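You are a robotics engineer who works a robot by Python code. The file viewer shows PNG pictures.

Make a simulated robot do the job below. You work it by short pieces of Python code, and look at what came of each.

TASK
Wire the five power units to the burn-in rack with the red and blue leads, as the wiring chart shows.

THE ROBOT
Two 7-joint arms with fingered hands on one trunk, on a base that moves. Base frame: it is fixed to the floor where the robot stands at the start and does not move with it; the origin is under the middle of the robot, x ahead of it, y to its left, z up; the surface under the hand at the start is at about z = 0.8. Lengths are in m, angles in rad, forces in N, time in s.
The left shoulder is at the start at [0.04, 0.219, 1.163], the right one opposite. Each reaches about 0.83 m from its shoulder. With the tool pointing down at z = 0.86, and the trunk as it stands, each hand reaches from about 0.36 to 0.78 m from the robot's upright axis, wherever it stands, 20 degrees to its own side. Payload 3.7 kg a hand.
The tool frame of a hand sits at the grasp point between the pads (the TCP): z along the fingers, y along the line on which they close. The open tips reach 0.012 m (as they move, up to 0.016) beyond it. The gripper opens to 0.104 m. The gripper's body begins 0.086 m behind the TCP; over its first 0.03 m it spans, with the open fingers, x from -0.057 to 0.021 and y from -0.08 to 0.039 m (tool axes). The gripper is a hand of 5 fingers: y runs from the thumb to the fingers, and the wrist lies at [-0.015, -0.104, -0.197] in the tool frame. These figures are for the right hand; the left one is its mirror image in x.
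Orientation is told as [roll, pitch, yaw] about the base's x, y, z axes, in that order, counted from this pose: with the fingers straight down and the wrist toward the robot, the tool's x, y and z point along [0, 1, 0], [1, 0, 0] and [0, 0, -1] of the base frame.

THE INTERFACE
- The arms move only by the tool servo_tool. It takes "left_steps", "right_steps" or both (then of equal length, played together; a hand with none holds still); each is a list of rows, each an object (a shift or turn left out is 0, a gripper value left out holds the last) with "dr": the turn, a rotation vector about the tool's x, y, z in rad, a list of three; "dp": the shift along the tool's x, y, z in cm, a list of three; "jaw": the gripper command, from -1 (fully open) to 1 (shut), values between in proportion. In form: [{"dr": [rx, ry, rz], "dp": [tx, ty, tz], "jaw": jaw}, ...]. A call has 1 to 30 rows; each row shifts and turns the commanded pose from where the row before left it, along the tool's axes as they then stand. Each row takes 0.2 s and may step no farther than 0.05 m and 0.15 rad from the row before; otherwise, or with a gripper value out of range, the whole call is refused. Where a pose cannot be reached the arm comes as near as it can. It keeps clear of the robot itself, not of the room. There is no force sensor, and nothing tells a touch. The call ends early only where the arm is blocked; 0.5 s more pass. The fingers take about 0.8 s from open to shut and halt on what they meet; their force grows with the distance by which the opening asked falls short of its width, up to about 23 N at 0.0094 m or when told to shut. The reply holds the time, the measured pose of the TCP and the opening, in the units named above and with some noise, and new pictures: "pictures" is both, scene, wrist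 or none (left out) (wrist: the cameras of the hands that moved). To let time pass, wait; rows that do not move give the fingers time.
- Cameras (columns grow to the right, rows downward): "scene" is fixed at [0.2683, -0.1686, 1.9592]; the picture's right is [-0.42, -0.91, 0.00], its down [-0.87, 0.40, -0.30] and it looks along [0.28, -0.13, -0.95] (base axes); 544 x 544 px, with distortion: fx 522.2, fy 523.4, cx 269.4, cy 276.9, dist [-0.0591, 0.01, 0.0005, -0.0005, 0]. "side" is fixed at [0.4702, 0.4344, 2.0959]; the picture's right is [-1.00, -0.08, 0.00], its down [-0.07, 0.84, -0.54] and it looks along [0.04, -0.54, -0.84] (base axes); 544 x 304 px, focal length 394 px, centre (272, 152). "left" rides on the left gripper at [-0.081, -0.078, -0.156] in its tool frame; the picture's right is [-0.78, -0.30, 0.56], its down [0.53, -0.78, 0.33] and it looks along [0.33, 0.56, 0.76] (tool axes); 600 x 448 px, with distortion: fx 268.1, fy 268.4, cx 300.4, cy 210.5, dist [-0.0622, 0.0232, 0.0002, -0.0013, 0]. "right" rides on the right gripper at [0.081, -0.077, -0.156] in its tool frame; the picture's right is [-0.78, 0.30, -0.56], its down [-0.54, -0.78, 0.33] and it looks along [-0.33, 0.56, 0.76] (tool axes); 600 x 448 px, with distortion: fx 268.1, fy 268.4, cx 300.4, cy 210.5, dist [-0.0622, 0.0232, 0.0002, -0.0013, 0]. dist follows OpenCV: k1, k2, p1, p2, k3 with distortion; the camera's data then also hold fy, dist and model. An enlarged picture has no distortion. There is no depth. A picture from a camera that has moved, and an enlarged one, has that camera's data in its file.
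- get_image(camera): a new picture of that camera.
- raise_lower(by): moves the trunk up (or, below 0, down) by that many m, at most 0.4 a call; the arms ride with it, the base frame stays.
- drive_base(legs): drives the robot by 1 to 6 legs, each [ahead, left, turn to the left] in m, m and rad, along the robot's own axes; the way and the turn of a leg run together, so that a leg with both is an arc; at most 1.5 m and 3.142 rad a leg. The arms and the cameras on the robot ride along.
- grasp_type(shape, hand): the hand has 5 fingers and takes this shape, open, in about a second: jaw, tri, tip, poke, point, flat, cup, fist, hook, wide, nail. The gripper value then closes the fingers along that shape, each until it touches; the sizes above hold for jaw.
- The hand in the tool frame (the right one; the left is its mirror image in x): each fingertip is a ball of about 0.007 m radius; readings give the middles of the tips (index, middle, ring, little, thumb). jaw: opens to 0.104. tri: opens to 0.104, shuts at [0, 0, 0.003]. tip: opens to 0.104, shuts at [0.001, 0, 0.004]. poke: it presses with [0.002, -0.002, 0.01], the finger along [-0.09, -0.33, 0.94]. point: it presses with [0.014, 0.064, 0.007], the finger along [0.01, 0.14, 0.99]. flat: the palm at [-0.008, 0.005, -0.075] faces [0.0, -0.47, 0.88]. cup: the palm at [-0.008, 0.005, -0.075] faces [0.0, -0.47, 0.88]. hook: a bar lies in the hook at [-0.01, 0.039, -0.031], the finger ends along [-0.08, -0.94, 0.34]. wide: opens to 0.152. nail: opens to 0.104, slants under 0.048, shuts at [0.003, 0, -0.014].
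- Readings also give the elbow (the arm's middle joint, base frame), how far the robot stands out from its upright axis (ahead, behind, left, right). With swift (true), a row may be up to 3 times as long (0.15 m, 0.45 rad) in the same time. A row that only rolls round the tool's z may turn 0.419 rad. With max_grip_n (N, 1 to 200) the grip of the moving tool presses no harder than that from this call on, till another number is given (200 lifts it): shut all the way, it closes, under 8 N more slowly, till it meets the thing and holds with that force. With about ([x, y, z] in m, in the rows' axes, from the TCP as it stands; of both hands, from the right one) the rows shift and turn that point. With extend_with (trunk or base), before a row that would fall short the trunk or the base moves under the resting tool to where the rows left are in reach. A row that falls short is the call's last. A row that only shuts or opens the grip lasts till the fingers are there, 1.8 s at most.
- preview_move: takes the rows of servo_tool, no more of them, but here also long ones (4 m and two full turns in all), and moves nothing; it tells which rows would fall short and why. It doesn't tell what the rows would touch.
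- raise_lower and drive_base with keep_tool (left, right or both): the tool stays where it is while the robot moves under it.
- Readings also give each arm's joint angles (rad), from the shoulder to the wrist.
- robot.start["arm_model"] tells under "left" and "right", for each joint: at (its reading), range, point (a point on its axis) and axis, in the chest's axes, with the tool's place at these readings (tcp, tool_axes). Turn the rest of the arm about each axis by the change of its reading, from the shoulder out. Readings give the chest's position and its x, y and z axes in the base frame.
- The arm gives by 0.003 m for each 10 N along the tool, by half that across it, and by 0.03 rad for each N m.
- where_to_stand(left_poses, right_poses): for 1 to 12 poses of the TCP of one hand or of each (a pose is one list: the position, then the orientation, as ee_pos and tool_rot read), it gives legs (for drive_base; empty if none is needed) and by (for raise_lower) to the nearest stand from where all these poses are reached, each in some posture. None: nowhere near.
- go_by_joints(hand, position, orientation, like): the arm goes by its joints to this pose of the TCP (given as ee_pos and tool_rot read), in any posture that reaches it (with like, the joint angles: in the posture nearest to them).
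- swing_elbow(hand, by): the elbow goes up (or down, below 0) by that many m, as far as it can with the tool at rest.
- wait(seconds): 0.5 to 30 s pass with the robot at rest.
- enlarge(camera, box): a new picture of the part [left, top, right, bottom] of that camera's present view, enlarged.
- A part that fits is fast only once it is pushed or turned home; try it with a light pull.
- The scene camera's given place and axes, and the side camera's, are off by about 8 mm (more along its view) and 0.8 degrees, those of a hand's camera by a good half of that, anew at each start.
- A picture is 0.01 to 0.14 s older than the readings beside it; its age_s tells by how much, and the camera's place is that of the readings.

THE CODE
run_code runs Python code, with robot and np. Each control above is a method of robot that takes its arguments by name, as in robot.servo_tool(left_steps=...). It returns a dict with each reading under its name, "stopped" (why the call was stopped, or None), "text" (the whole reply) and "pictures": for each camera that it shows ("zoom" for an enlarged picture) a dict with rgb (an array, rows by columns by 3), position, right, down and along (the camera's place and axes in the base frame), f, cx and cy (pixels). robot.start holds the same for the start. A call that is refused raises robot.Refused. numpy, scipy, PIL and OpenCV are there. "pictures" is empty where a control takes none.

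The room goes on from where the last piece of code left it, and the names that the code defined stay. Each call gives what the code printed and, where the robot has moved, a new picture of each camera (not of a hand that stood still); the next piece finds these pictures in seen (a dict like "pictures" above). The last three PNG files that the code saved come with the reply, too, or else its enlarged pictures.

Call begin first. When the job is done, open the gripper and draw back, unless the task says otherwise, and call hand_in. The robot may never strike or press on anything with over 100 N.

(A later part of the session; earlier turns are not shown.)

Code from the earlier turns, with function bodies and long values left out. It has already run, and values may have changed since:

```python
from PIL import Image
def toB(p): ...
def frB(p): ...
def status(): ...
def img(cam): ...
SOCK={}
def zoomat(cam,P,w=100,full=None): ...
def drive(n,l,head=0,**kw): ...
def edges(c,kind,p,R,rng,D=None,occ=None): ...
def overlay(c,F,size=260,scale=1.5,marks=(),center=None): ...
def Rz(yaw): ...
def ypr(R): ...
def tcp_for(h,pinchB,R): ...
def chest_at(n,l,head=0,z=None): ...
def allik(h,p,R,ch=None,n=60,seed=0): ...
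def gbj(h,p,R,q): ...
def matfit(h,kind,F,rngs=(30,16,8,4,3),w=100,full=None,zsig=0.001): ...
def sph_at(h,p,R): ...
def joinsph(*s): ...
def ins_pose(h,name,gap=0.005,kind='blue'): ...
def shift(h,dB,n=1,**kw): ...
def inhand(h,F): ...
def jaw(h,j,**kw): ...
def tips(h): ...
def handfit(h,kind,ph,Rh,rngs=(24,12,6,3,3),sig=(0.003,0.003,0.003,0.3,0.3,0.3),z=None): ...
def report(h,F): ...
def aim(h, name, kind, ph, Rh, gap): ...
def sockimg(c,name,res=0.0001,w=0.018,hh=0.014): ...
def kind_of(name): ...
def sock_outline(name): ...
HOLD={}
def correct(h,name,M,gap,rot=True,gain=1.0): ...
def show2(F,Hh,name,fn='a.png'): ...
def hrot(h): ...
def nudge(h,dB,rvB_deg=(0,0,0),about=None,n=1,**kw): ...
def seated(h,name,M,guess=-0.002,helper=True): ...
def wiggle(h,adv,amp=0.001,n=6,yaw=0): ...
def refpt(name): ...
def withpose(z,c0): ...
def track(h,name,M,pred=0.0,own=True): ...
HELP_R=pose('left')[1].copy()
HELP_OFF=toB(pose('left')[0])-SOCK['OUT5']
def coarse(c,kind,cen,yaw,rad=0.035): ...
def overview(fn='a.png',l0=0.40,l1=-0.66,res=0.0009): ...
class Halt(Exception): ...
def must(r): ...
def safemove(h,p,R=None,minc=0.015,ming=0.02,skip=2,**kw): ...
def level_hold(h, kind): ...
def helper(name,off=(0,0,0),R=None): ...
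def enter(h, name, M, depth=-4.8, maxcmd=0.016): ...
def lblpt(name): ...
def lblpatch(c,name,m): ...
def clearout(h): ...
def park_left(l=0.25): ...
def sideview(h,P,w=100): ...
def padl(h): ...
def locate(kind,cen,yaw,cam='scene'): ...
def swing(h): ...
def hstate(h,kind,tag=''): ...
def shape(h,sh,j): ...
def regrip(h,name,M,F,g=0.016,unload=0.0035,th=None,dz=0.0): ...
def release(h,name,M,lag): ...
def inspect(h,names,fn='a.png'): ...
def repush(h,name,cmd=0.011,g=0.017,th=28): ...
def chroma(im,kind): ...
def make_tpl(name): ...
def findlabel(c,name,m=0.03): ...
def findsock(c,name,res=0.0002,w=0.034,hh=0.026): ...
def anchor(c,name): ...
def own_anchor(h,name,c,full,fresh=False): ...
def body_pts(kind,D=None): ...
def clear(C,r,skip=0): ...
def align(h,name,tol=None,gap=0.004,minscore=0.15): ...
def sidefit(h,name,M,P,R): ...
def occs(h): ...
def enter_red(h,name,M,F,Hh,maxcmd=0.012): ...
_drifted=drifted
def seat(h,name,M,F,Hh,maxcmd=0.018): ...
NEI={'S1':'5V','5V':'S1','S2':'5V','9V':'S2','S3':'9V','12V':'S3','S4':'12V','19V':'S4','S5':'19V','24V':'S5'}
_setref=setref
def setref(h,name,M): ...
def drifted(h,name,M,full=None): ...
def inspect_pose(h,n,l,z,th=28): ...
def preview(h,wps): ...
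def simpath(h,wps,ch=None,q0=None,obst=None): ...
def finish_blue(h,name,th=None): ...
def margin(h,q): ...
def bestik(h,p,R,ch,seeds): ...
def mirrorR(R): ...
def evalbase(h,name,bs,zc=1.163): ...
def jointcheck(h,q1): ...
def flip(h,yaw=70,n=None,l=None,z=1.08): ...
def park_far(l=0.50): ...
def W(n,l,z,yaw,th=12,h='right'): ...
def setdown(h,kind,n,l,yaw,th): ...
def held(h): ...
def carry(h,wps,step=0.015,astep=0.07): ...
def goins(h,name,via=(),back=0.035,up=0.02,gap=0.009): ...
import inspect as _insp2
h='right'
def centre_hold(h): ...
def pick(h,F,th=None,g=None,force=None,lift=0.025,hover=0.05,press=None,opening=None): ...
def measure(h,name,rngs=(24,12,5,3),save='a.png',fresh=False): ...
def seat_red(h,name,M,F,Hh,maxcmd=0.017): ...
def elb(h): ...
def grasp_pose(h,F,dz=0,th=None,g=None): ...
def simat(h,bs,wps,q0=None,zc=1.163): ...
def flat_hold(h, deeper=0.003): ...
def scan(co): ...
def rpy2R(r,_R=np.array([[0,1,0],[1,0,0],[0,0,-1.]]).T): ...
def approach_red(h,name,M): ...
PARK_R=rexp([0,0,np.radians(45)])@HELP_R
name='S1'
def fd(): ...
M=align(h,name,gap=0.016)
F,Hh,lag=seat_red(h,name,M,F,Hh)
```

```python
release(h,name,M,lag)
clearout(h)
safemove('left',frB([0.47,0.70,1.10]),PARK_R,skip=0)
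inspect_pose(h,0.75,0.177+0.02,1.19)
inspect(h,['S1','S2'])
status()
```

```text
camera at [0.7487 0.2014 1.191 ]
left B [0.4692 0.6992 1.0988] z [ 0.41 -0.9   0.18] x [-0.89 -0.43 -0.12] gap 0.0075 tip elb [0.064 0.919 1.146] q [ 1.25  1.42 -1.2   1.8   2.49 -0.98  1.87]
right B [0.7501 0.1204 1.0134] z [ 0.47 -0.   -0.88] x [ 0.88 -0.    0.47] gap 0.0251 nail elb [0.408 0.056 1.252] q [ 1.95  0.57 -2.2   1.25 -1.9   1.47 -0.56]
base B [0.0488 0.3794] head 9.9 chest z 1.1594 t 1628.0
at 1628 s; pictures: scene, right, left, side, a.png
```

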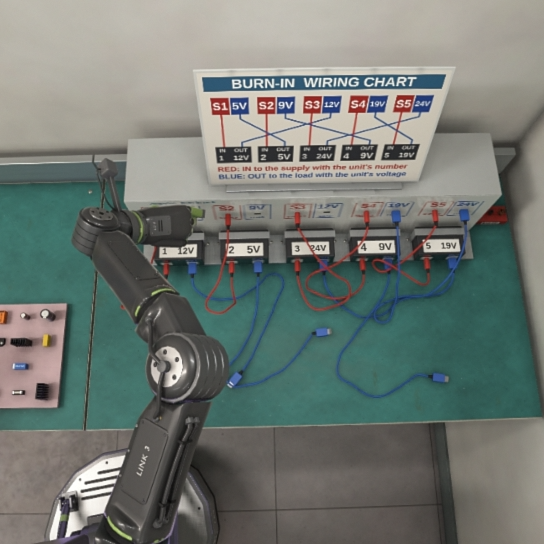

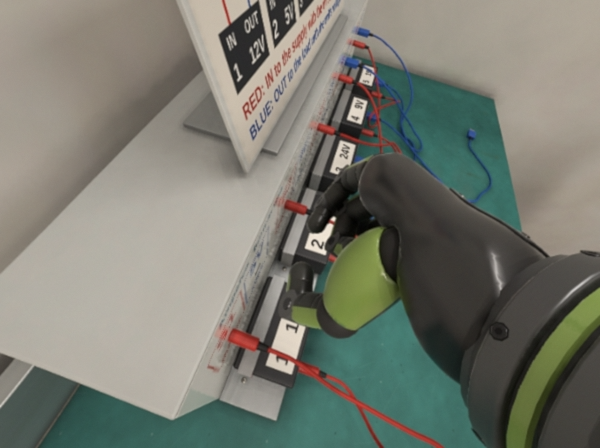

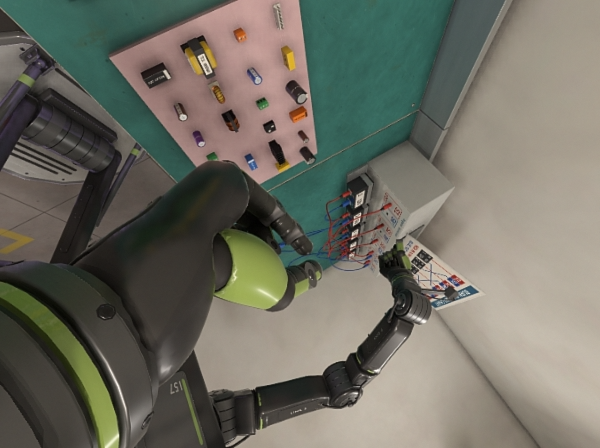

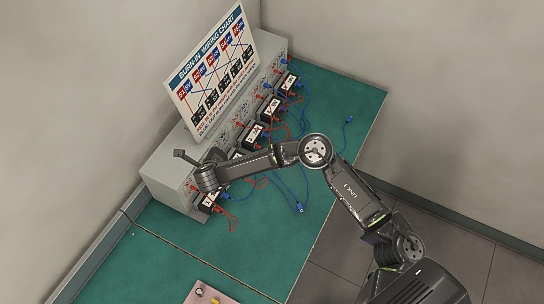

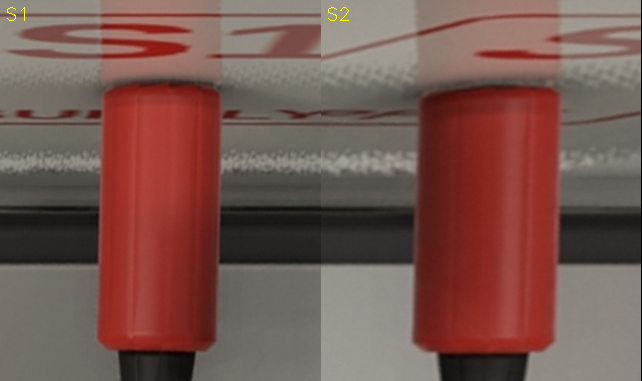

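```python
safemove(h,*W(0.55,0.17,1.02,0,22))
shape(h,'tip',0.5); TH=27
name='5V'
Fn=locate('blue',[0.55,-0.174],-84)
wp=[W(0.56,-0.1,1.0,0,22),W(0.54,-0.15,0.97,-45,27),W(0.548,-0.172,0.90,-84,27),W(0.548,-0.172,0.808,-84,27),W(0.53,-0.17,0.86,-60,27),W(0.50,-0.10,0.93,-10,27),W(0.53,0.02,0.97,15,27),W(0.62,0.11,0.97,5,27),W(0.72,0.113,0.935,0,27),W(0.772,0.113,0.93,0,27)]
for bs in [(0.11,0.12,12),(0.10,0.14,10),(0.085,0.17,12),(0.05,0.3,10)]:
    print(bs,evalbase('right','5V',bs)); simat('right',bs,wp)
overview(l0=0.35,l1=-0.55,res=0.0009)
```

```text
located [ 0.5498 -0.1874  0.8048] [-84.8  -0.3   0.6] [52] [0.22]
(0.11, 0.12, 12) (0.26, 0.25)
    [ 0.56 -0.1   1.  ] (0.2178, 'table') err 0.0 margin 0.11 [ 2.12  0.88 -2.14  2.29 -1.76  1.89  0.05] elb [ 0.43 -0.27  1.27]
    [ 0.54 -0.15  0.97] (0.1854, 'table') err 0.0 margin 0.05 [ 2.02  0.83 -2.21  2.04 -1.45  1.96  0.67] elb [ 0.45 -0.26  1.25]
    [ 0.55 -0.17  0.9 ] (0.1032, 'rack') err 0.0 margin 0.16 [ 1.8   0.8  -2.22  1.59 -1.22  1.84  0.93] elb [ 0.46 -0.25  1.21]
    [ 0.55 -0.17  0.81] (0.0234, 'table') err 0.0 margin 0.31 [ 1.59  0.72 -2.25  1.45 -1.28  1.67  0.9 ] elb [ 0.48 -0.23  1.16]
    [ 0.53 -0.17  0.86] (0.0364, 'table') err 0.0 margin 0.26 [ 1.77  0.79 -2.31  1.85 -1.48  1.74  0.83] elb [ 0.47 -0.25  1.2 ]
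    [ 0.5  -0.1   0.93] (0.0842, 'table') err 0.0 margin 0.04 [ 1.98  0.71 -2.3   2.43 -1.77  1.82  0.62] elb [ 0.47 -0.23  1.25]
    [0.53 0.02 0.97] (0.1521, 'table') err 0.0 margin 0.08 [ 2.03  0.46 -2.12  2.35 -1.77  1.78  0.34] elb [ 0.48 -0.15  1.29]
    [0.62 0.11 0.97] (0.1648, 'rack') err 0.0 margin 0.23 [ 1.93  0.18 -2.06  1.74 -1.68  1.78  0.16] elb [ 0.5  -0.06  1.27]
    [0.72 0.11 0.94] (0.0623, 'rack') err 0.0 margin 0.33 [ 1.78  0.09 -2.13  1.24 -1.75  1.68 -0.1 ] elb [ 0.5  -0.03  1.22]
    [0.77 0.11 0.93] (0.0103, 'rack') err 0.0 margin 0.4 [ 1.71  0.01 -2.15  0.93 -1.77  1.61 -0.3 ] elb [ 0.5  -0.01  1.2 ]
(0.1, 0.14, 10) (0.29, 0.3)
    [ 0.56 -0.1   1.  ] (0.2178, 'table') err 0.0001 margin 0.13 [ 2.13  0.89 -2.16  2.24 -1.81  1.86 -0.04] elb [ 0.4  -0.27  1.27]
    [ 0.54 -0.15  0.97] (0.1854, 'table') err 0.0 margin 0.05 [ 2.01  0.83 -2.2   1.98 -1.5   1.96  0.58] elb [ 0.42 -0.25  1.25]
    [ 0.55 -0.17  0.9 ] (0.1032, 'rack') err 0.0 margin 0.14 [ 1.78  0.78 -2.21  1.51 -1.25  1.87  0.85] elb [ 0.45 -0.23  1.2 ]
    [ 0.55 -0.17  0.81] (0.0234, 'table') err 0.0 margin 0.31 [ 1.57  0.7  -2.23  1.37 -1.31  1.7   0.82] elb [ 0.46 -0.21  1.15]
    [ 0.53 -0.17  0.86] (0.0364, 'table') err 0.0 margin 0.26 [ 1.76  0.78 -2.29  1.79 -1.51  1.75  0.75] elb [ 0.44 -0.24  1.2 ]
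    [ 0.5  -0.1   0.93] (0.0842, 'table') err 0.0 margin 0.06 [ 1.99  0.76 -2.32  2.4  -1.84  1.81  0.52] elb [ 0.44 -0.23  1.25]
    [0.53 0.02 0.97] (0.1521, 'table') err 0.0 margin 0.09 [ 2.04  0.5  -2.14  2.34 -1.83  1.76  0.26] elb [ 0.46 -0.16  1.28]
    [0.62 0.11 0.97] (0.1648, 'rack') err 0.0 margin 0.25 [ 1.92  0.2  -2.07  1.73 -1.71  1.76  0.11] elb [ 0.48 -0.06  1.26]
    [0.72 0.11 0.94] (0.0623, 'rack') err 0.0 margin 0.35 [ 1.77  0.09 -2.13  1.21 -1.78  1.65 -0.15] elb [ 0.49 -0.02  1.22]
    [0.77 0.11 0.93] (0.0103, 'rack') err 0.0001 margin 0.4 [ 1.69  0.   -2.14  0.88 -1.8   1.58 -0.35] elb [0.49 0.   1.19]
(0.085, 0.17, 12) (0.32, 0.29)
    [ 0.56 -0.1   1.  ] (0.2178, 'table') err 0.0 margin 0.14 [ 2.18  1.04 -2.22  2.24 -1.9   1.86 -0.16] elb [ 0.37 -0.26  1.25]
    [ 0.54 -0.15  0.97] (0.1854, 'table') err 0.0 margin 0.05 [ 2.06  0.94 -2.27  1.97 -1.58  1.96  0.48] elb [ 0.4  -0.24  1.25]
    [ 0.55 -0.17  0.9 ] (0.1032, 'rack') err 0.0 margin 0.14 [ 1.81  0.85 -2.26  1.47 -1.29  1.87  0.76] elb [ 0.43 -0.21  1.2 ]
    [ 0.55 -0.17  0.81] (0.0234, 'table') err 0.0 margin 0.29 [ 1.59  0.77 -2.27  1.32 -1.33  1.69  0.73] elb [ 0.45 -0.19  1.16]
    [ 0.53 -0.17  0.86] (0.0364, 'table') err 0.0 margin 0.22 [ 1.8   0.88 -2.35  1.76 -1.56  1.74  0.66] elb [ 0.42 -0.22  1.2 ]
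    [ 0.5  -0.1   0.93] (0.0842, 'table') err 0.0 margin 0.05 [ 2.06  0.92 -2.41  2.4  -1.94  1.81  0.4 ] elb [ 0.4  -0.23  1.25]
    [0.53 0.02 0.97] (0.1521, 'table') err 0.0 margin 0.07 [ 2.09  0.65 -2.23  2.38 -1.91  1.73  0.18] elb [ 0.44 -0.16  1.28]
    [0.62 0.11 0.97] (0.1648, 'rack') err 0.0 margin 0.28 [ 1.95  0.33 -2.12  1.79 -1.75  1.73  0.08] elb [ 0.47 -0.06  1.27]
    [0.72 0.11 0.94] (0.0623, 'rack') err 0.0 margin 0.39 [ 1.8   0.21 -2.16  1.28 -1.79  1.62 -0.16] elb [ 0.48 -0.02  1.22]
    [0.77 0.11 0.93] (0.0103, 'rack') err 0.0 margin 0.4 [ 1.72  0.12 -2.17  0.96 -1.8   1.55 -0.36] elb [0.48 0.01 1.2 ]
(0.05, 0.3, 10) (0.4, 0.25)
    [ 0.56 -0.1   1.  ] (0.2178, 'table') err 0.0 margin 0.24 [ 2.28  1.33 -2.32  2.04 -2.14  1.71 -0.64] elb [ 0.26 -0.19  1.21]
    [ 0.54 -0.15  0.97] (0.1854, 'table') err 0.0 margin 0.1 [ 2.08  1.15 -2.31  1.74 -1.88  1.9   0.04] elb [ 0.31 -0.16  1.22]
    [ 0.55 -0.17  0.9 ] (0.1032, 'rack') err 0.0 margin 0.13 [ 1.73  0.9  -2.24  1.09 -1.49  1.87  0.32] elb [ 0.37 -0.11  1.19]
    [ 0.55 -0.17  0.81] (0.0234, 'table') err 0.0 margin 0.31 [ 1.49  0.8  -2.23  0.91 -1.46  1.7   0.3 ] elb [ 0.39 -0.08  1.13]
    [ 0.53 -0.17  0.86] (0.0364, 'table') err 0.0 margin 0.23 [ 1.78  1.03 -2.34  1.49 -1.75  1.7   0.26] elb [ 0.34 -0.14  1.19]
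    [ 0.5  -0.1   0.93] (0.0842, 'table') err 0.0 margin 0.1 [ 2.17  1.4  -2.46  2.24 -2.3   1.76 -0.21] elb [ 0.24 -0.2   1.19]
    [0.53 0.02 0.97] (0.1521, 'table') err 0.0 margin 0.08 [ 2.19  1.16 -2.36  2.34 -2.23  1.64 -0.32] elb [ 0.3  -0.17  1.23]
    [0.62 0.11 0.97] (0.1648, 'rack') err 0.0 margin 0.32 [ 1.98  0.66 -2.19  1.87 -1.96  1.64 -0.15] elb [ 0.4  -0.04  1.26]
    [0.72 0.11 0.94] (0.0623, 'rack') err 0.0 margin 0.39 [ 1.8   0.46 -2.18  1.32 -1.94  1.5  -0.33] elb [0.43 0.02 1.22]
    [0.77 0.11 0.93] (0.0103, 'rack') err 0.0 margin 0.41 [ 1.71  0.35 -2.16  0.98 -1.92  1.42 -0.51] elb [0.44 0.05 1.2 ]
at 1634 s; pictures: scene, right, side, a.png
```

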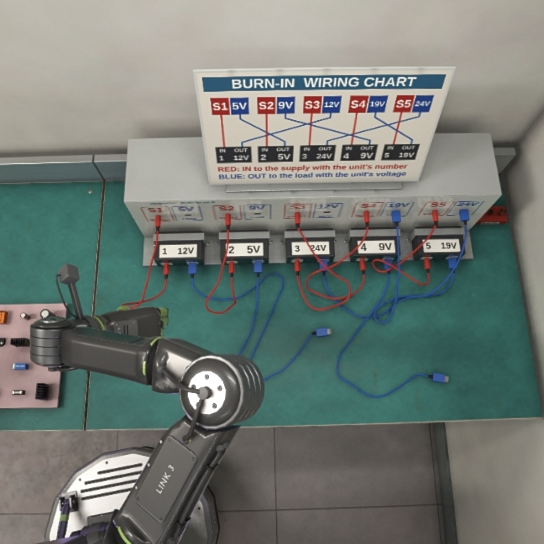

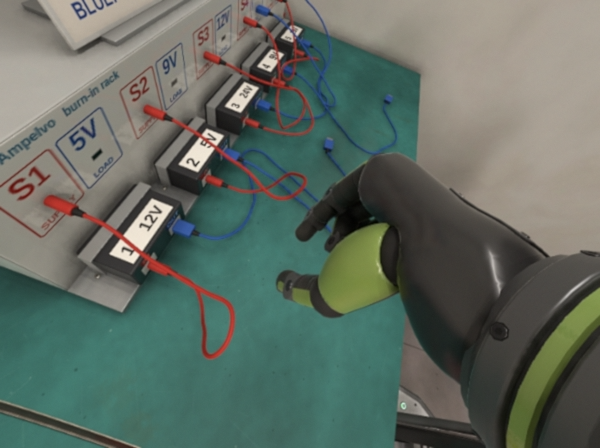

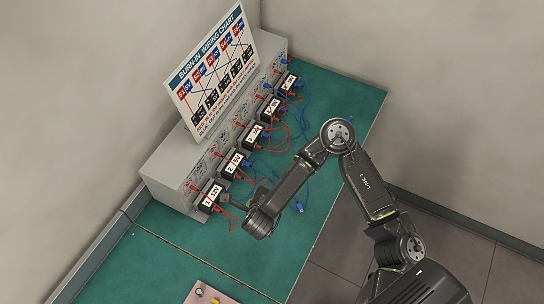

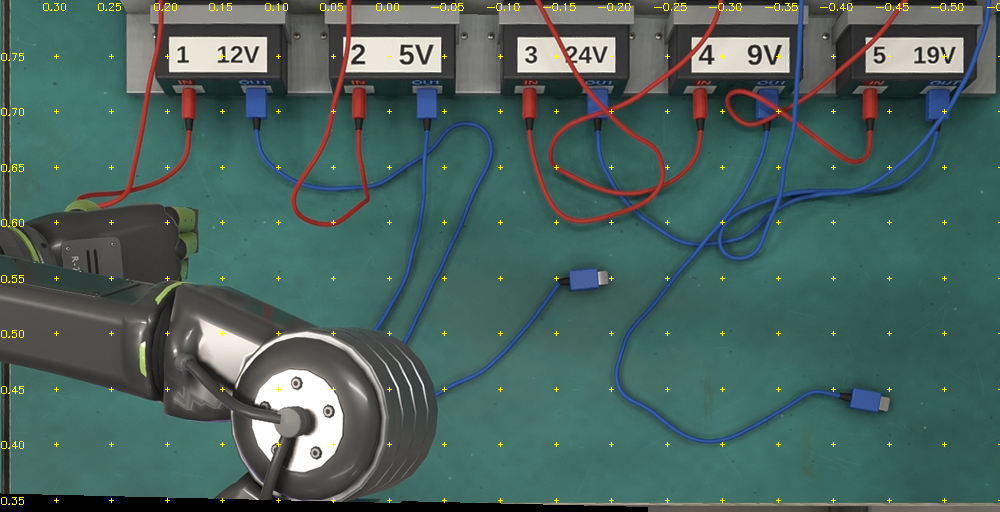

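```python
r=drive(0.049,0.19,11); print(r['stopped'])
r=drive(0.085,0.16,11); print(r['stopped']); status()
wq=[W(0.56,-0.1,0.98,0,22),W(0.54,-0.15,0.95,-45,25),W(0.548,-0.172,0.90,-84,27)]
simpath(h,wq)
for w in wq: safemove(h,*w)
safemove(h,*grasp_pose(h,Fn,0.05,27))
F=matfit(h,'blue',Fn,rngs=(40,20,8,4,3))
Image.fromarray(overlay(F['cams'][0],F,400,1.2)).save('a.png')
```

```text
None
None
left B [0.4986 0.4925 1.0995] z [ 0.43 -0.89  0.18] x [-0.88 -0.45 -0.12] gap 0.0075 tip elb [0.087 0.702 1.148] q [ 1.25  1.42 -1.2   1.8   2.49 -0.98  1.86]
right B [ 0.5942 -0.0375  1.0042] z [ 0.37  0.01 -0.93] x [0.93 0.02 0.37] gap 0.022 tip elb [ 0.42  -0.207  1.273] q [ 2.07  0.75 -2.12  2.05 -1.79  1.82 -0.09]
base B [0.0839 0.1643] head 11.1 chest z 1.1642 t 1637.5
    [ 0.56 -0.1   0.98] (0.1978, 'table') 0.39 0.0 [ 2.11  0.99 -2.22  2.23 -1.92  1.82 -0.1 ]
    [ 0.54 -0.15  0.95] (0.1669, 'table') 0.42 0.0 [ 1.96  0.92 -2.2   1.94 -1.59  1.94  0.48]
    [ 0.55 -0.17  0.9 ] (0.1032, 'rack') 0.45 0.0 [ 1.76  0.84 -2.18  1.46 -1.31  1.9   0.79]
mat fit [ 0.5497 -0.189   0.805 ] [-84.8   0.4  -0.2] [103] [0.07]
at 1643 s; pictures: scene, right, left, side, a.png
```

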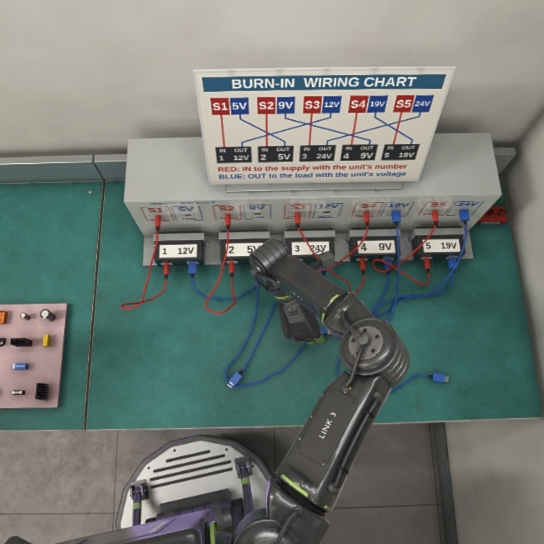

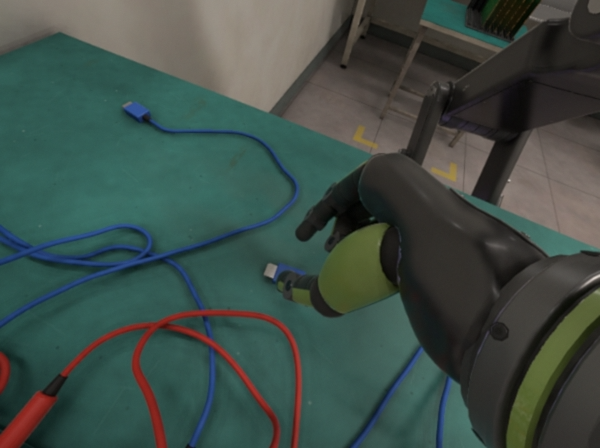

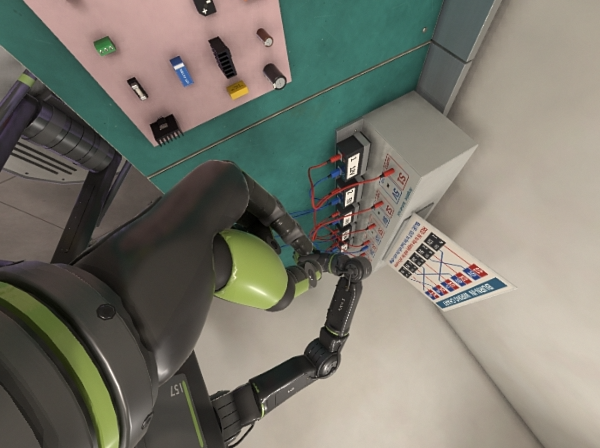

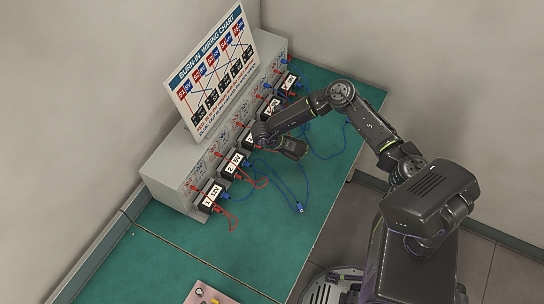

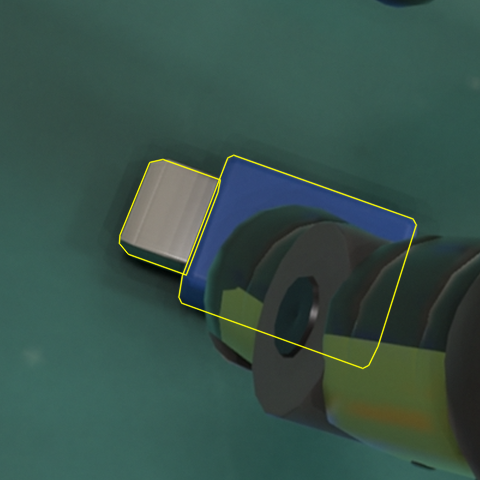

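```python
H=pick(h,F,th=27)
print(fd())
```

```text
mat fit [ 0.5495 -0.1894  0.8052] [-85.3   0.6  -0.5] [127] [0.12]
mat fit [ 0.5502 -0.1899  0.8058] [-85.3   0.7  -0.4] [133] [0.1]
pad-shoulder in plug axes [-12.4  -0.1   2.8] pad z 0.8087
plug [ 0.5508 -0.19    0.8302] ypr [-84.9   0.7  -2.3] n [100] [0.11] idx in plug [-11.3 -12.6   1.1] thumb [-12.5  14.5   3.8] gap 0.0108
0.0273
at 1648 s; pictures: scene, right, side, a.png
```

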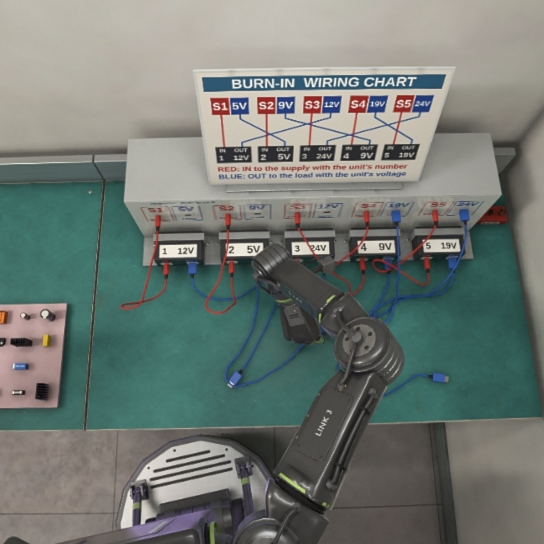

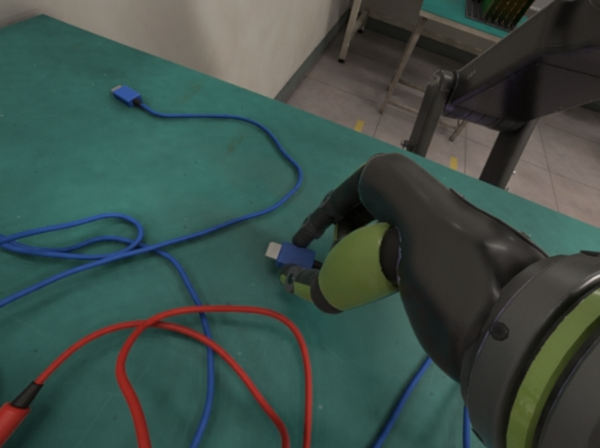

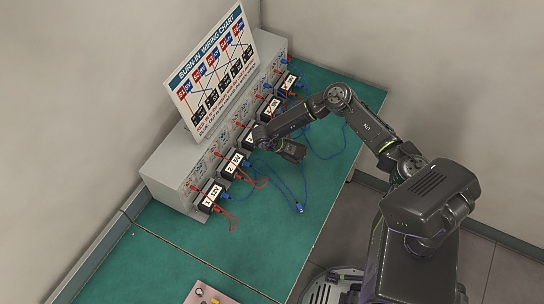

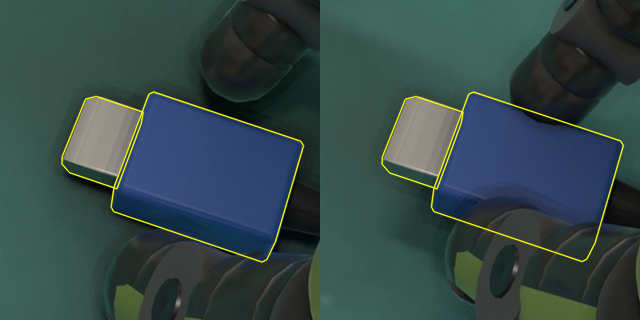

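```python
via=[W(0.535,-0.165,0.875,-60,27),W(0.53,-0.09,0.94,-15,27),W(0.54,0.02,0.97,8,27),W(0.585,0.12,0.965,5,27)]
simpath(h,via)
carry(h,via,step=0.02,astep=0.08); print(fd())
H=handfit(h,'blue',*HOLD[h],rngs=(24,12,6,3),sig=(0.002,0.002,0.0007,0.02,0.03,0.15)); report(h,H); HOLD[h]=inhand(h,H)
Image.fromarray(overlay(H['cams'][0],H,440,1.0)).save('a.png')
```

```text
[ 0.53 -0.16  0.88] (0.0591, 'table') 0.46 0.0 [ 1.76  0.86 -2.25  1.74 -1.56  1.8   0.67]
    [ 0.53 -0.09  0.94] (0.0997, 'table') 0.39 0.0 [ 1.97  0.83 -2.26  2.23 -1.84  1.85  0.38]
    [0.54 0.02 0.97] (0.1614, 'table') 0.33 0.0 [ 1.99  0.6  -2.13  2.26 -1.85  1.81  0.24]
    [0.58 0.12 0.97] (0.1804, 'table') 0.22 0.0 [ 1.89  0.28 -2.04  1.85 -1.74  1.81  0.19]
0.0275
plug [0.6004 0.1226 0.9615] ypr [ 4.4  0.5 -2.7] n [102] [0.17] idx in plug [-12.4 -13.7   2.1] thumb [-13.3  13.7   5. ] gap 0.0115
at 1657 s; pictures: scene, right, side, a.png
```

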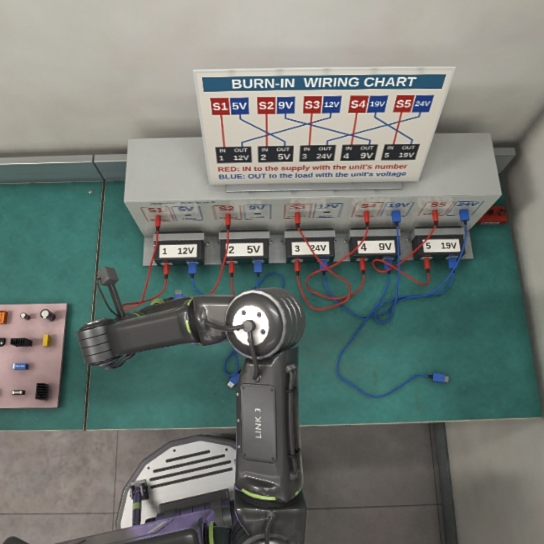

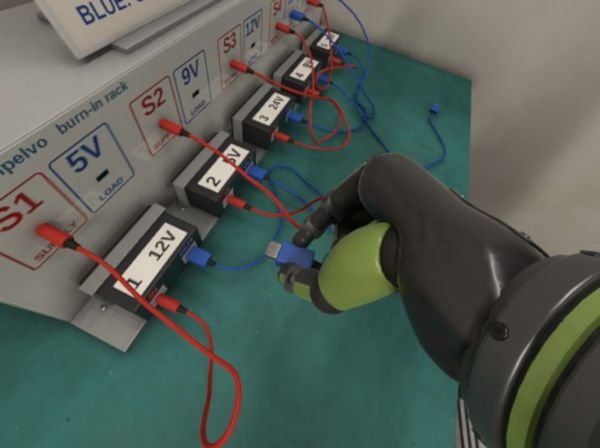

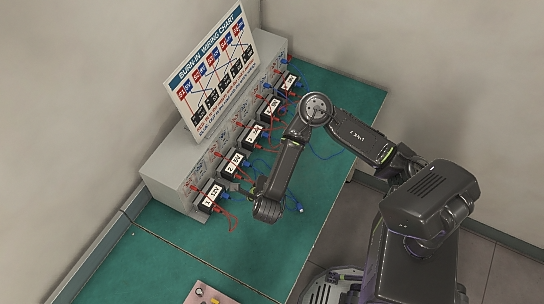

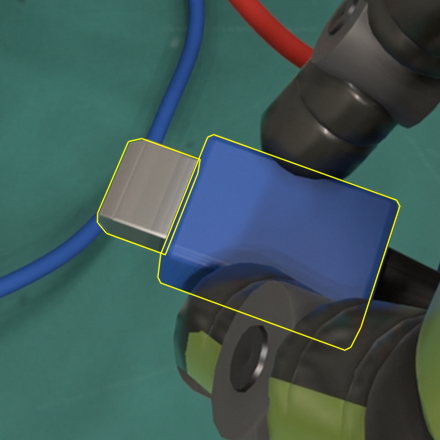

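```python
goins(h,name,[W(0.67,0.115,0.945,0,27)],up=0.005,gap=0.013)
simpath('left',[(frB(SOCK[name]+HELP_OFF+[-0.025,0,0]),HELP_R)])
helper(name,off=[-0.025,0,0])
M=align(h,name,gap=0.010)
```

```text
anchor score 0.63 [-0.9  0.5 -0.6]
plug [0.7623 0.1117 0.9277] ypr [ 0.9  0.1 -0.3] n [91] [0.18] idx in plug [-10.9 -12.1   4.7] thumb [-10.9  15.5   4.6] gap 0.0112
    [0.6  0.33 1.01] (0.0986, 'foam') 0.08 0.0002 [ 1.35  0.35 -1.32  0.64  2.4  -1.72  1.28]
5V  tip [-14.06  -1.94  -2.2 ] ypr [0.8 0.2 0.8] n [92, 57] [0.2, 0.44] shifts [-0.6  0.7 -0.4] [ 0.1  1.2 -3. ] [0.53, 0.45] ph [ 9.4 -2.1 13.8]
5V  tip [-11.17   1.42   0.64] ypr [ 0.8 -0.1  1.1] n [80, 30] [0.26, 0.79] shifts [ 1.3  2.2 -0.7] [-1.1  0.4 -1.3] [0.37, 0.39] ph [ 7.4 -0.2 13. ]
5V  tip [-9.44 -0.02  0.07] ypr [0.7 0.  1.4] n [94, 56] [0.28, 0.33] shifts [-0.7  1.1 -0.6] [-1.1  0.4 -1.4] [0.44, 0.39] ph [10.5 -1.  15. ]
at 1664 s; pictures: scene, right, left, side, a.png
```

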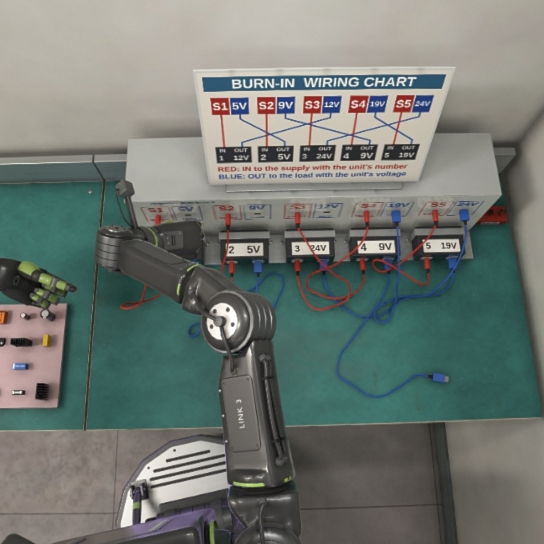

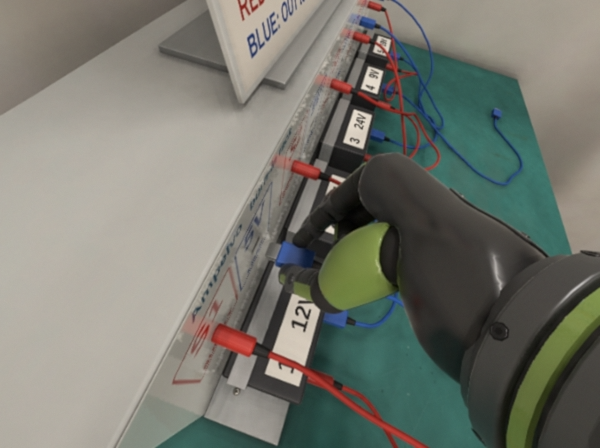

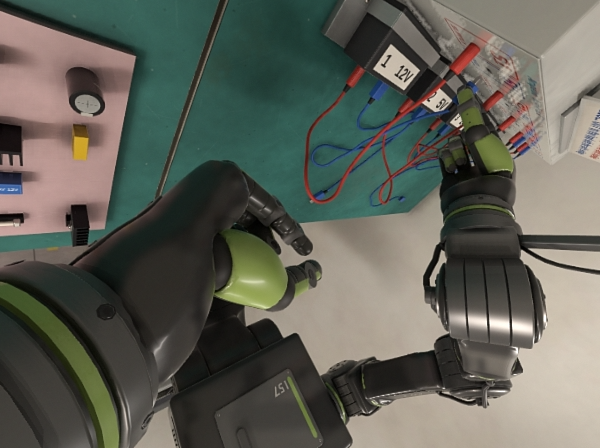

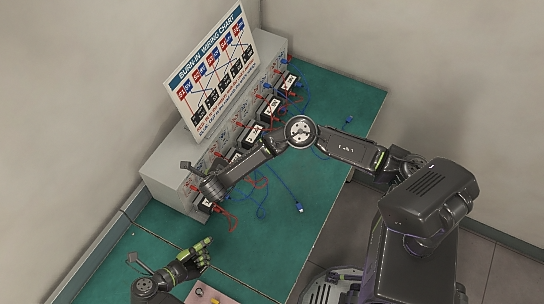

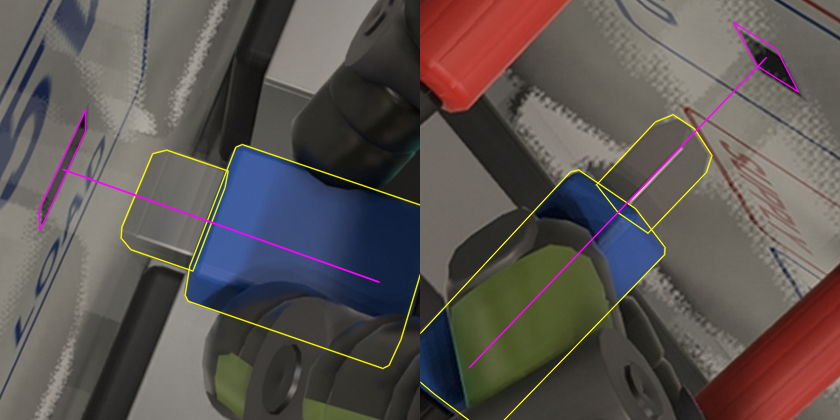

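```python
M=align(h,name,gap=0.005)
```

```text
5V  tip [-9.46  0.05  0.2 ] ypr [0.7 0.1 1.6] n [92, 57] [0.27, 0.21] shifts [-0.7  1.1 -0.6] [-1.1  0.4 -1.3] [0.43, 0.4] ph [10.5 -1.1 14.8]
5V  tip [-6.31  0.14  0.29] ypr [ 1.  -0.4  1.7] n [85, 49] [0.17, 0.34] shifts [ 0.3  1.9 -0.8] [-1.1  0.4 -1.4] [0.51, 0.39] ph [ 7.8  0.3 13.1]
at 1665 s; pictures: scene, right, side, a.png
```

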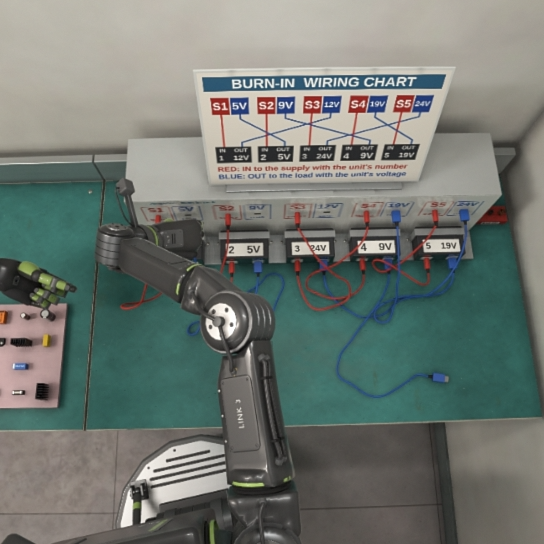

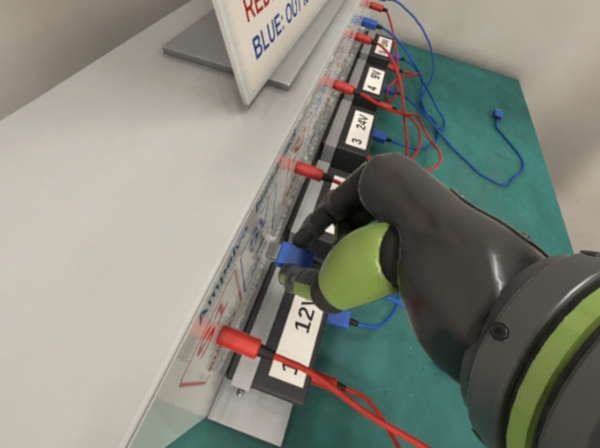

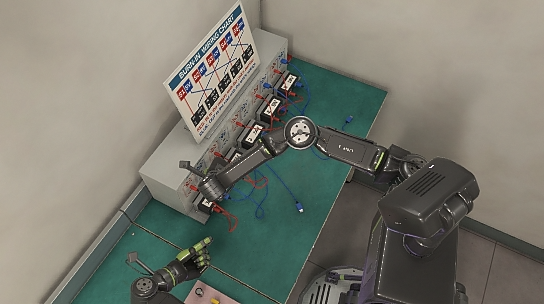

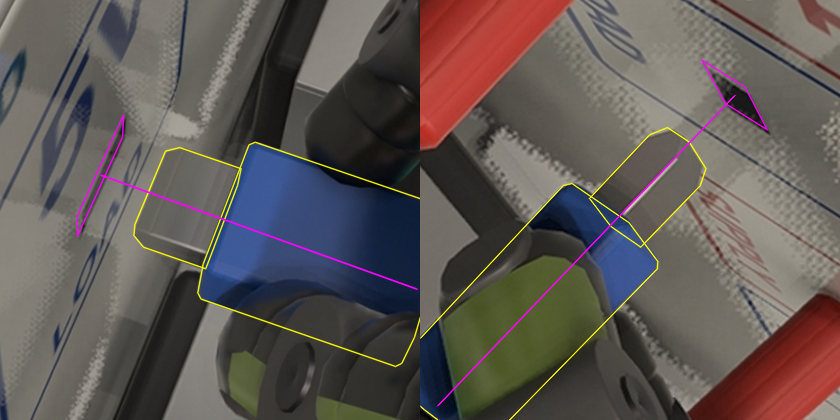

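```python
F,Hh=enter(h,name,M)
```

```text
sh [-9.5 -0.   0.5] pitch -2.1 [61] drift [0. 0. 0.] | own yaw 0.1 pad-sh [-14.   -1.5   4.6] [103] | tcp [761.  111.  936.1] gap 0.0112
  sh [-7.5  0.   0.6] pitch -1.1 [60] drift [0. 0. 0.] | own yaw 0.4 pad-sh [-13.8  -1.9   4.3] [106] | tcp [763.  111.2 936.9] gap 0.0111
  sh [-6.   0.1  0.1] pitch -2.2 [55] drift [0. 0. 0.] | own yaw -0.1 pad-sh [-10.9   0.    3.8] [100] | tcp [767.2 112.8 935.8] gap 0.0111
  sh [-4.6  0.1 -0.1] pitch -1.7 [61] drift [0. 0. 0.] | own yaw 1.4 pad-sh [-10.9  -1.    3.9] [101] | tcp [767.4 111.8 936.4] gap 0.0113
at 1668 s; pictures: scene, right, side, a.png
```

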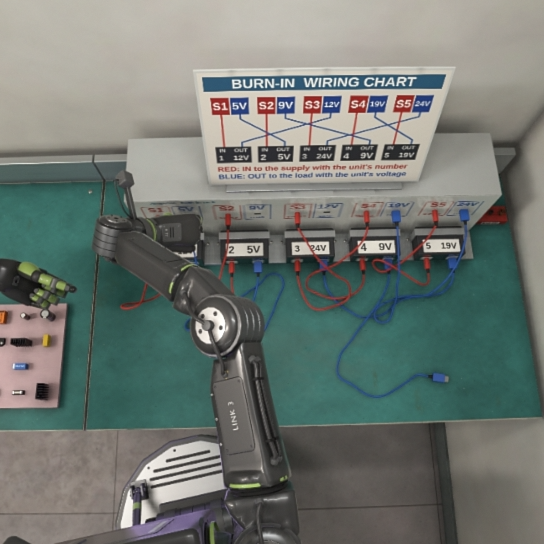

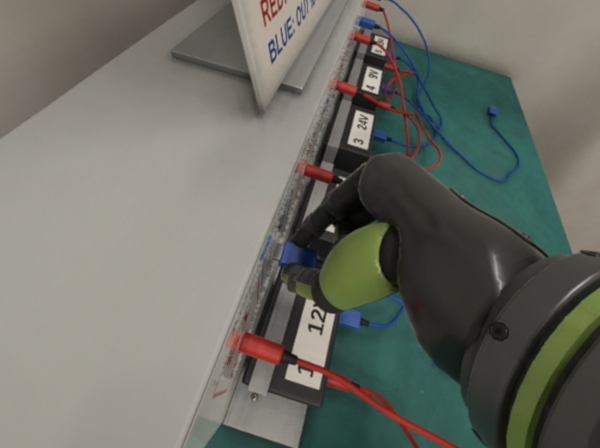

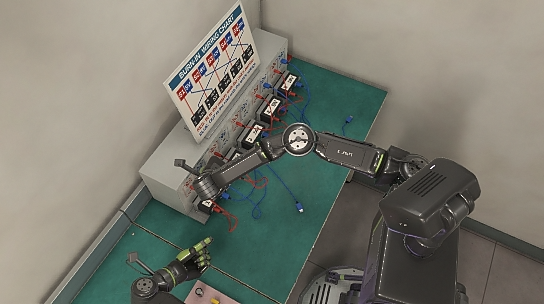

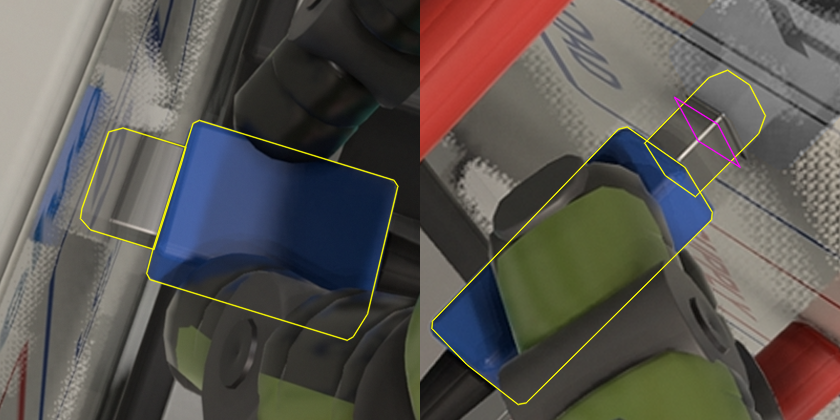

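```python
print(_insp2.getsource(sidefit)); print(NEI); print(M['nbshift'], toB(M['cams'][1]['shift'])); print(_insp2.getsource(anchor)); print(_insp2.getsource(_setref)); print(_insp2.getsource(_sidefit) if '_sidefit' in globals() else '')
```

```text
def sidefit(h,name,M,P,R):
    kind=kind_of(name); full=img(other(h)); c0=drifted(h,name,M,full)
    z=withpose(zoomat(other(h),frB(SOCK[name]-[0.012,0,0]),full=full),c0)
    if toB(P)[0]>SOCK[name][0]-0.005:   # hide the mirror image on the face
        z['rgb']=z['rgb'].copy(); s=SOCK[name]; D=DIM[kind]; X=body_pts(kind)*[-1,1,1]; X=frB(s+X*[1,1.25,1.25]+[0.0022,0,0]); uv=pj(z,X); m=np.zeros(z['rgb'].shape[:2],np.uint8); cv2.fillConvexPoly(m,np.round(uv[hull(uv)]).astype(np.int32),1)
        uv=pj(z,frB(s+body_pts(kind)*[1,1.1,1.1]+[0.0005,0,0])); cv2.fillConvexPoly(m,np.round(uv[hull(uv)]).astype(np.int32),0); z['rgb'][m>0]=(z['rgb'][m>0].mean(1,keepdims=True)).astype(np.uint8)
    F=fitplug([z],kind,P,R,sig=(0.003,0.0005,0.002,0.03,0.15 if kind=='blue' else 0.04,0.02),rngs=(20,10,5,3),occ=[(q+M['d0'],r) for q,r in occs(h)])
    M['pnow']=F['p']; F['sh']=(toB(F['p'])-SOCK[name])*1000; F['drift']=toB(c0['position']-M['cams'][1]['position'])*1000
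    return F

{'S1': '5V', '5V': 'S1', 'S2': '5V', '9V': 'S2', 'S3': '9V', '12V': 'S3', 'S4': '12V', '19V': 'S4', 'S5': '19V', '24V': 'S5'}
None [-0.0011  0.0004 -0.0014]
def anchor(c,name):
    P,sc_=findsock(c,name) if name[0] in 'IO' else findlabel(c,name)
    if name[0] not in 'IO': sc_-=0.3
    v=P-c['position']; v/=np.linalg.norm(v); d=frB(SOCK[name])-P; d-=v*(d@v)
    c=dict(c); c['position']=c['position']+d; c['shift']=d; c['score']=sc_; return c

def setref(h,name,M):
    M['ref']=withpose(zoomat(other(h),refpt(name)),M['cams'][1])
at 1668 s; pictures: none, as the robot has not moved
```

```python
full=img('left')
for nb in ('5V','S1','S2'):
    a=anchor(withpose(zoomat('left',frB(SOCK[nb]),120,full=full),M['cams'][1]),nb); print(nb,round(a['score'],2),(toB(a['shift'])*1000).round(1))
z=zoomat('left',frB(SOCK[name]),110,full=full); Image.fromarray(z['rgb']).save('a.png')
```

```text
5V 0.29 [-1.  -0.3  0.4]
S1 -0.03 [-1.  -0.3  0.2]
S2 -0.14 [-3.7  0.3 -2.3]
at 1668 s; pictures: a.png
```

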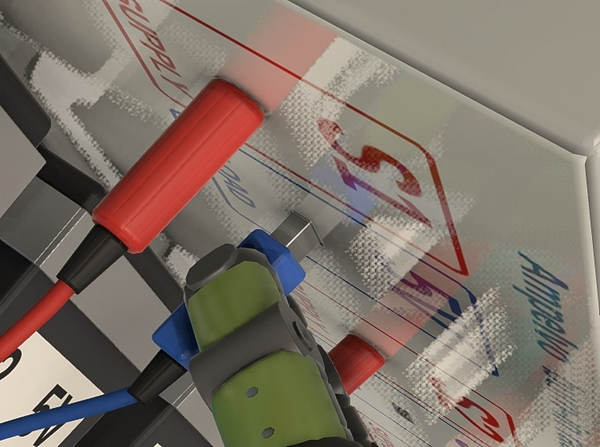

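```python
_old_drifted=drifted; _old_refpt=refpt
REFP={}
def refpt(name): return REFP[name] if name in REFP else _old_refpt(name)
def drifted(h,name,M,full=None):
    if 'ref' in M and name in REFP: return _drifted(h,name,M,full)
    return _old_drifted(h,name,M,full)
def plugref(h,name,M,nb):
    REFP[name]=frB(SOCK[nb]-[0.008,0,0]); _setref(h,name,M)
a=anchor(withpose(zoomat('left',frB(SOCK[name]),120),M['cams'][1]),name); print(a['score'],toB(a['shift']))
M['cams'][1]=dict(M['cams'][1],position=M['cams'][1]['position']+a['shift'])
plugref(h,name,M,'S1')
F,Hh=track(h,name,M)
cmd=0
while F['sh'][0]<-4.8 and cmd<0.007:
    y=ypr(Hh['R'])[0]; nudge(h,[0.002,0.0002,-0.0002],[0,0,float(np.clip(-0.5*y-0.5,-2,2))]); cmd+=0.002; F,Hh=track(h,name,M,0.001)
show2(F,Hh,name)
```

```text
0.28896058797836305 [-0.001  -0.0003  0.0004]
  sh [-5.7  0.2  0.5] pitch -1.7 [58] drift [-0.  0.  0.] | own yaw 1.5 pad-sh [-10.9  -1.1   3.8] [100] | tcp [767.4 111.8 936.4] gap 0.0113
  sh [-5.1  0.2  0.6] pitch -1.4 [53] drift [-0.3  0.1  0.2] | own yaw 4.3 pad-sh [-11.3  -1.2   4.4] [82] | tcp [769.1 111.5 937.2] gap 0.0113
  sh [-2.6  0.3  0.5] pitch -2.2 [65] drift [ 0.   0.2 -0.3] | own yaw 0.7 pad-sh [-10.1   0.8   4.2] [86] | tcp [771.8 113.  936.8] gap 0.0112
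at 1669 s; pictures: scene, right, side, a.png
```

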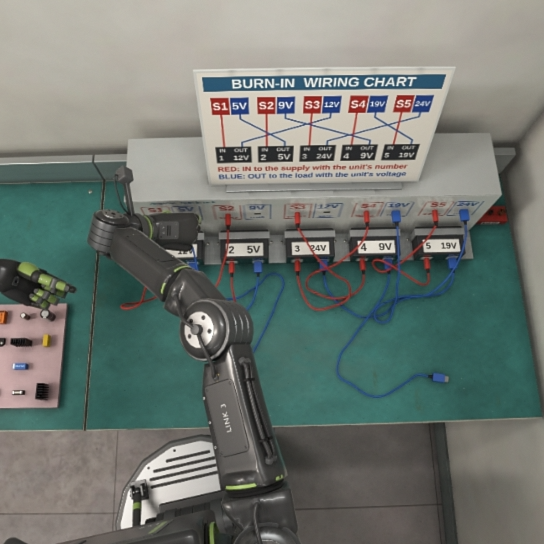

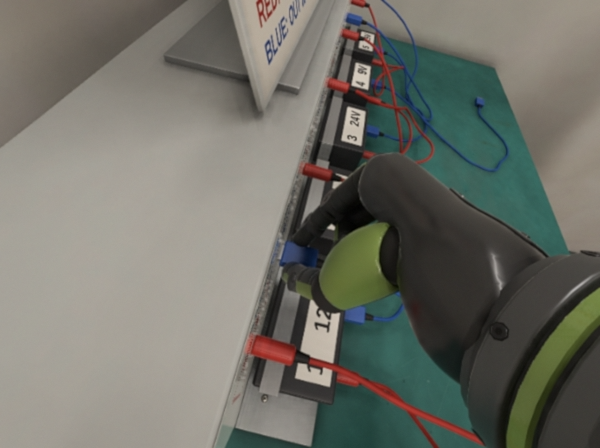

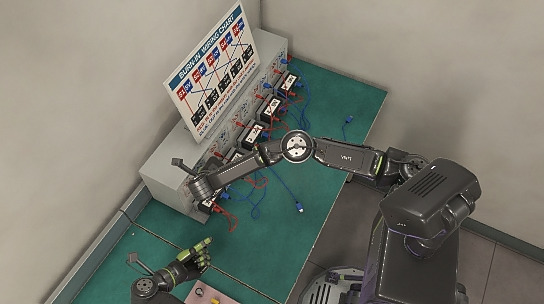

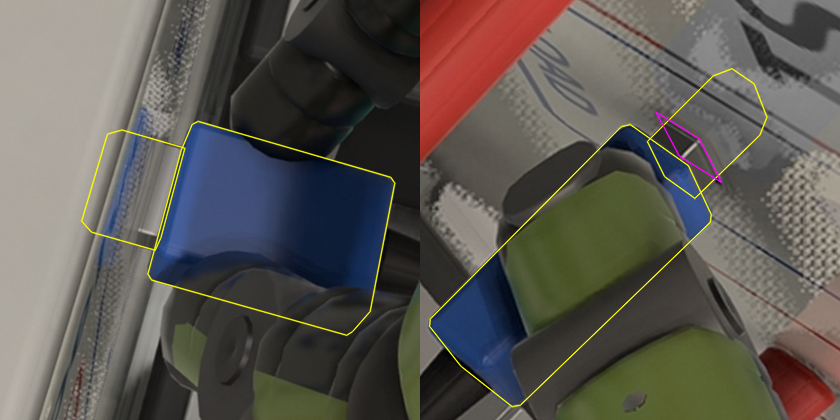

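```python
print(toB(M['d0']))
F,Hh=regrip(h,name,M,F,g=0.017,unload=0.002,th=28,dz=0.002+toB(M['d0'])[2])
F,Hh,lag=seat(h,name,M,F,Hh)
```

```text
[ 0.0003  0.0019 -0.0008]
  sh [-2.4  0.3  0.5] pitch -3.1 [67] drift [ 0.9 -0.2 -0.7] | own yaw -1.0 pad-sh [-17.   -3.4   0.1] [195] | tcp [765.  109.  931.9] gap 0.0312
  sh [-2.4  0.3  0.6] pitch -2.3 [67] drift [ 1.  -0.2 -0.8] | own yaw 0.4 pad-sh [-17.3   0.1  -0.2] [121] | tcp [764.8 112.7 931.8] gap 0.0141
  sh [-2.4  0.2  0.5] pitch -2.2 [65] drift [ 0.4 -0.  -0.4] | own yaw 1.2 pad-sh [-17.1   0.6  -0.2] [117] | tcp [765.7 113.3 932. ] gap 0.0141
  sh [-2.3  0.2  0.6] pitch -3.1 [59] drift [ 0.2  0.  -0.2] | own yaw 1.2 pad-sh [-14.8   1.4  -0.1] [113] | tcp [767.7 114.7 931.9] gap 0.0142
  sh [-1.4  0.2  0.7] pitch -2.7 [57] drift [-0.1  0.   0.1] | own yaw 2.6 pad-sh [-14.1   2.2  -1.1] [111] | tcp [769.3 114.2 931.9] gap 0.0145
  sh [-0.3  0.3  0.8] pitch -0.8 [65] drift [-0.3  0.2  0. ] | own yaw 0.4 pad-sh [-14.9   1.3  -1.1] [43] | tcp [770.6 113.8 933.4] gap 0.0144
  sh [-0.2  0.4  0.9] pitch -0.2 [62] drift [-0.8  0.2  0.6] | own yaw 0.5 pad-sh [-13.9   1.7  -0.4] [72] | tcp [770.5 115.5 933.2] gap 0.0147
cmd 0.012 lag 9.7
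at 1677 s; pictures: scene, right, side, b.png
```

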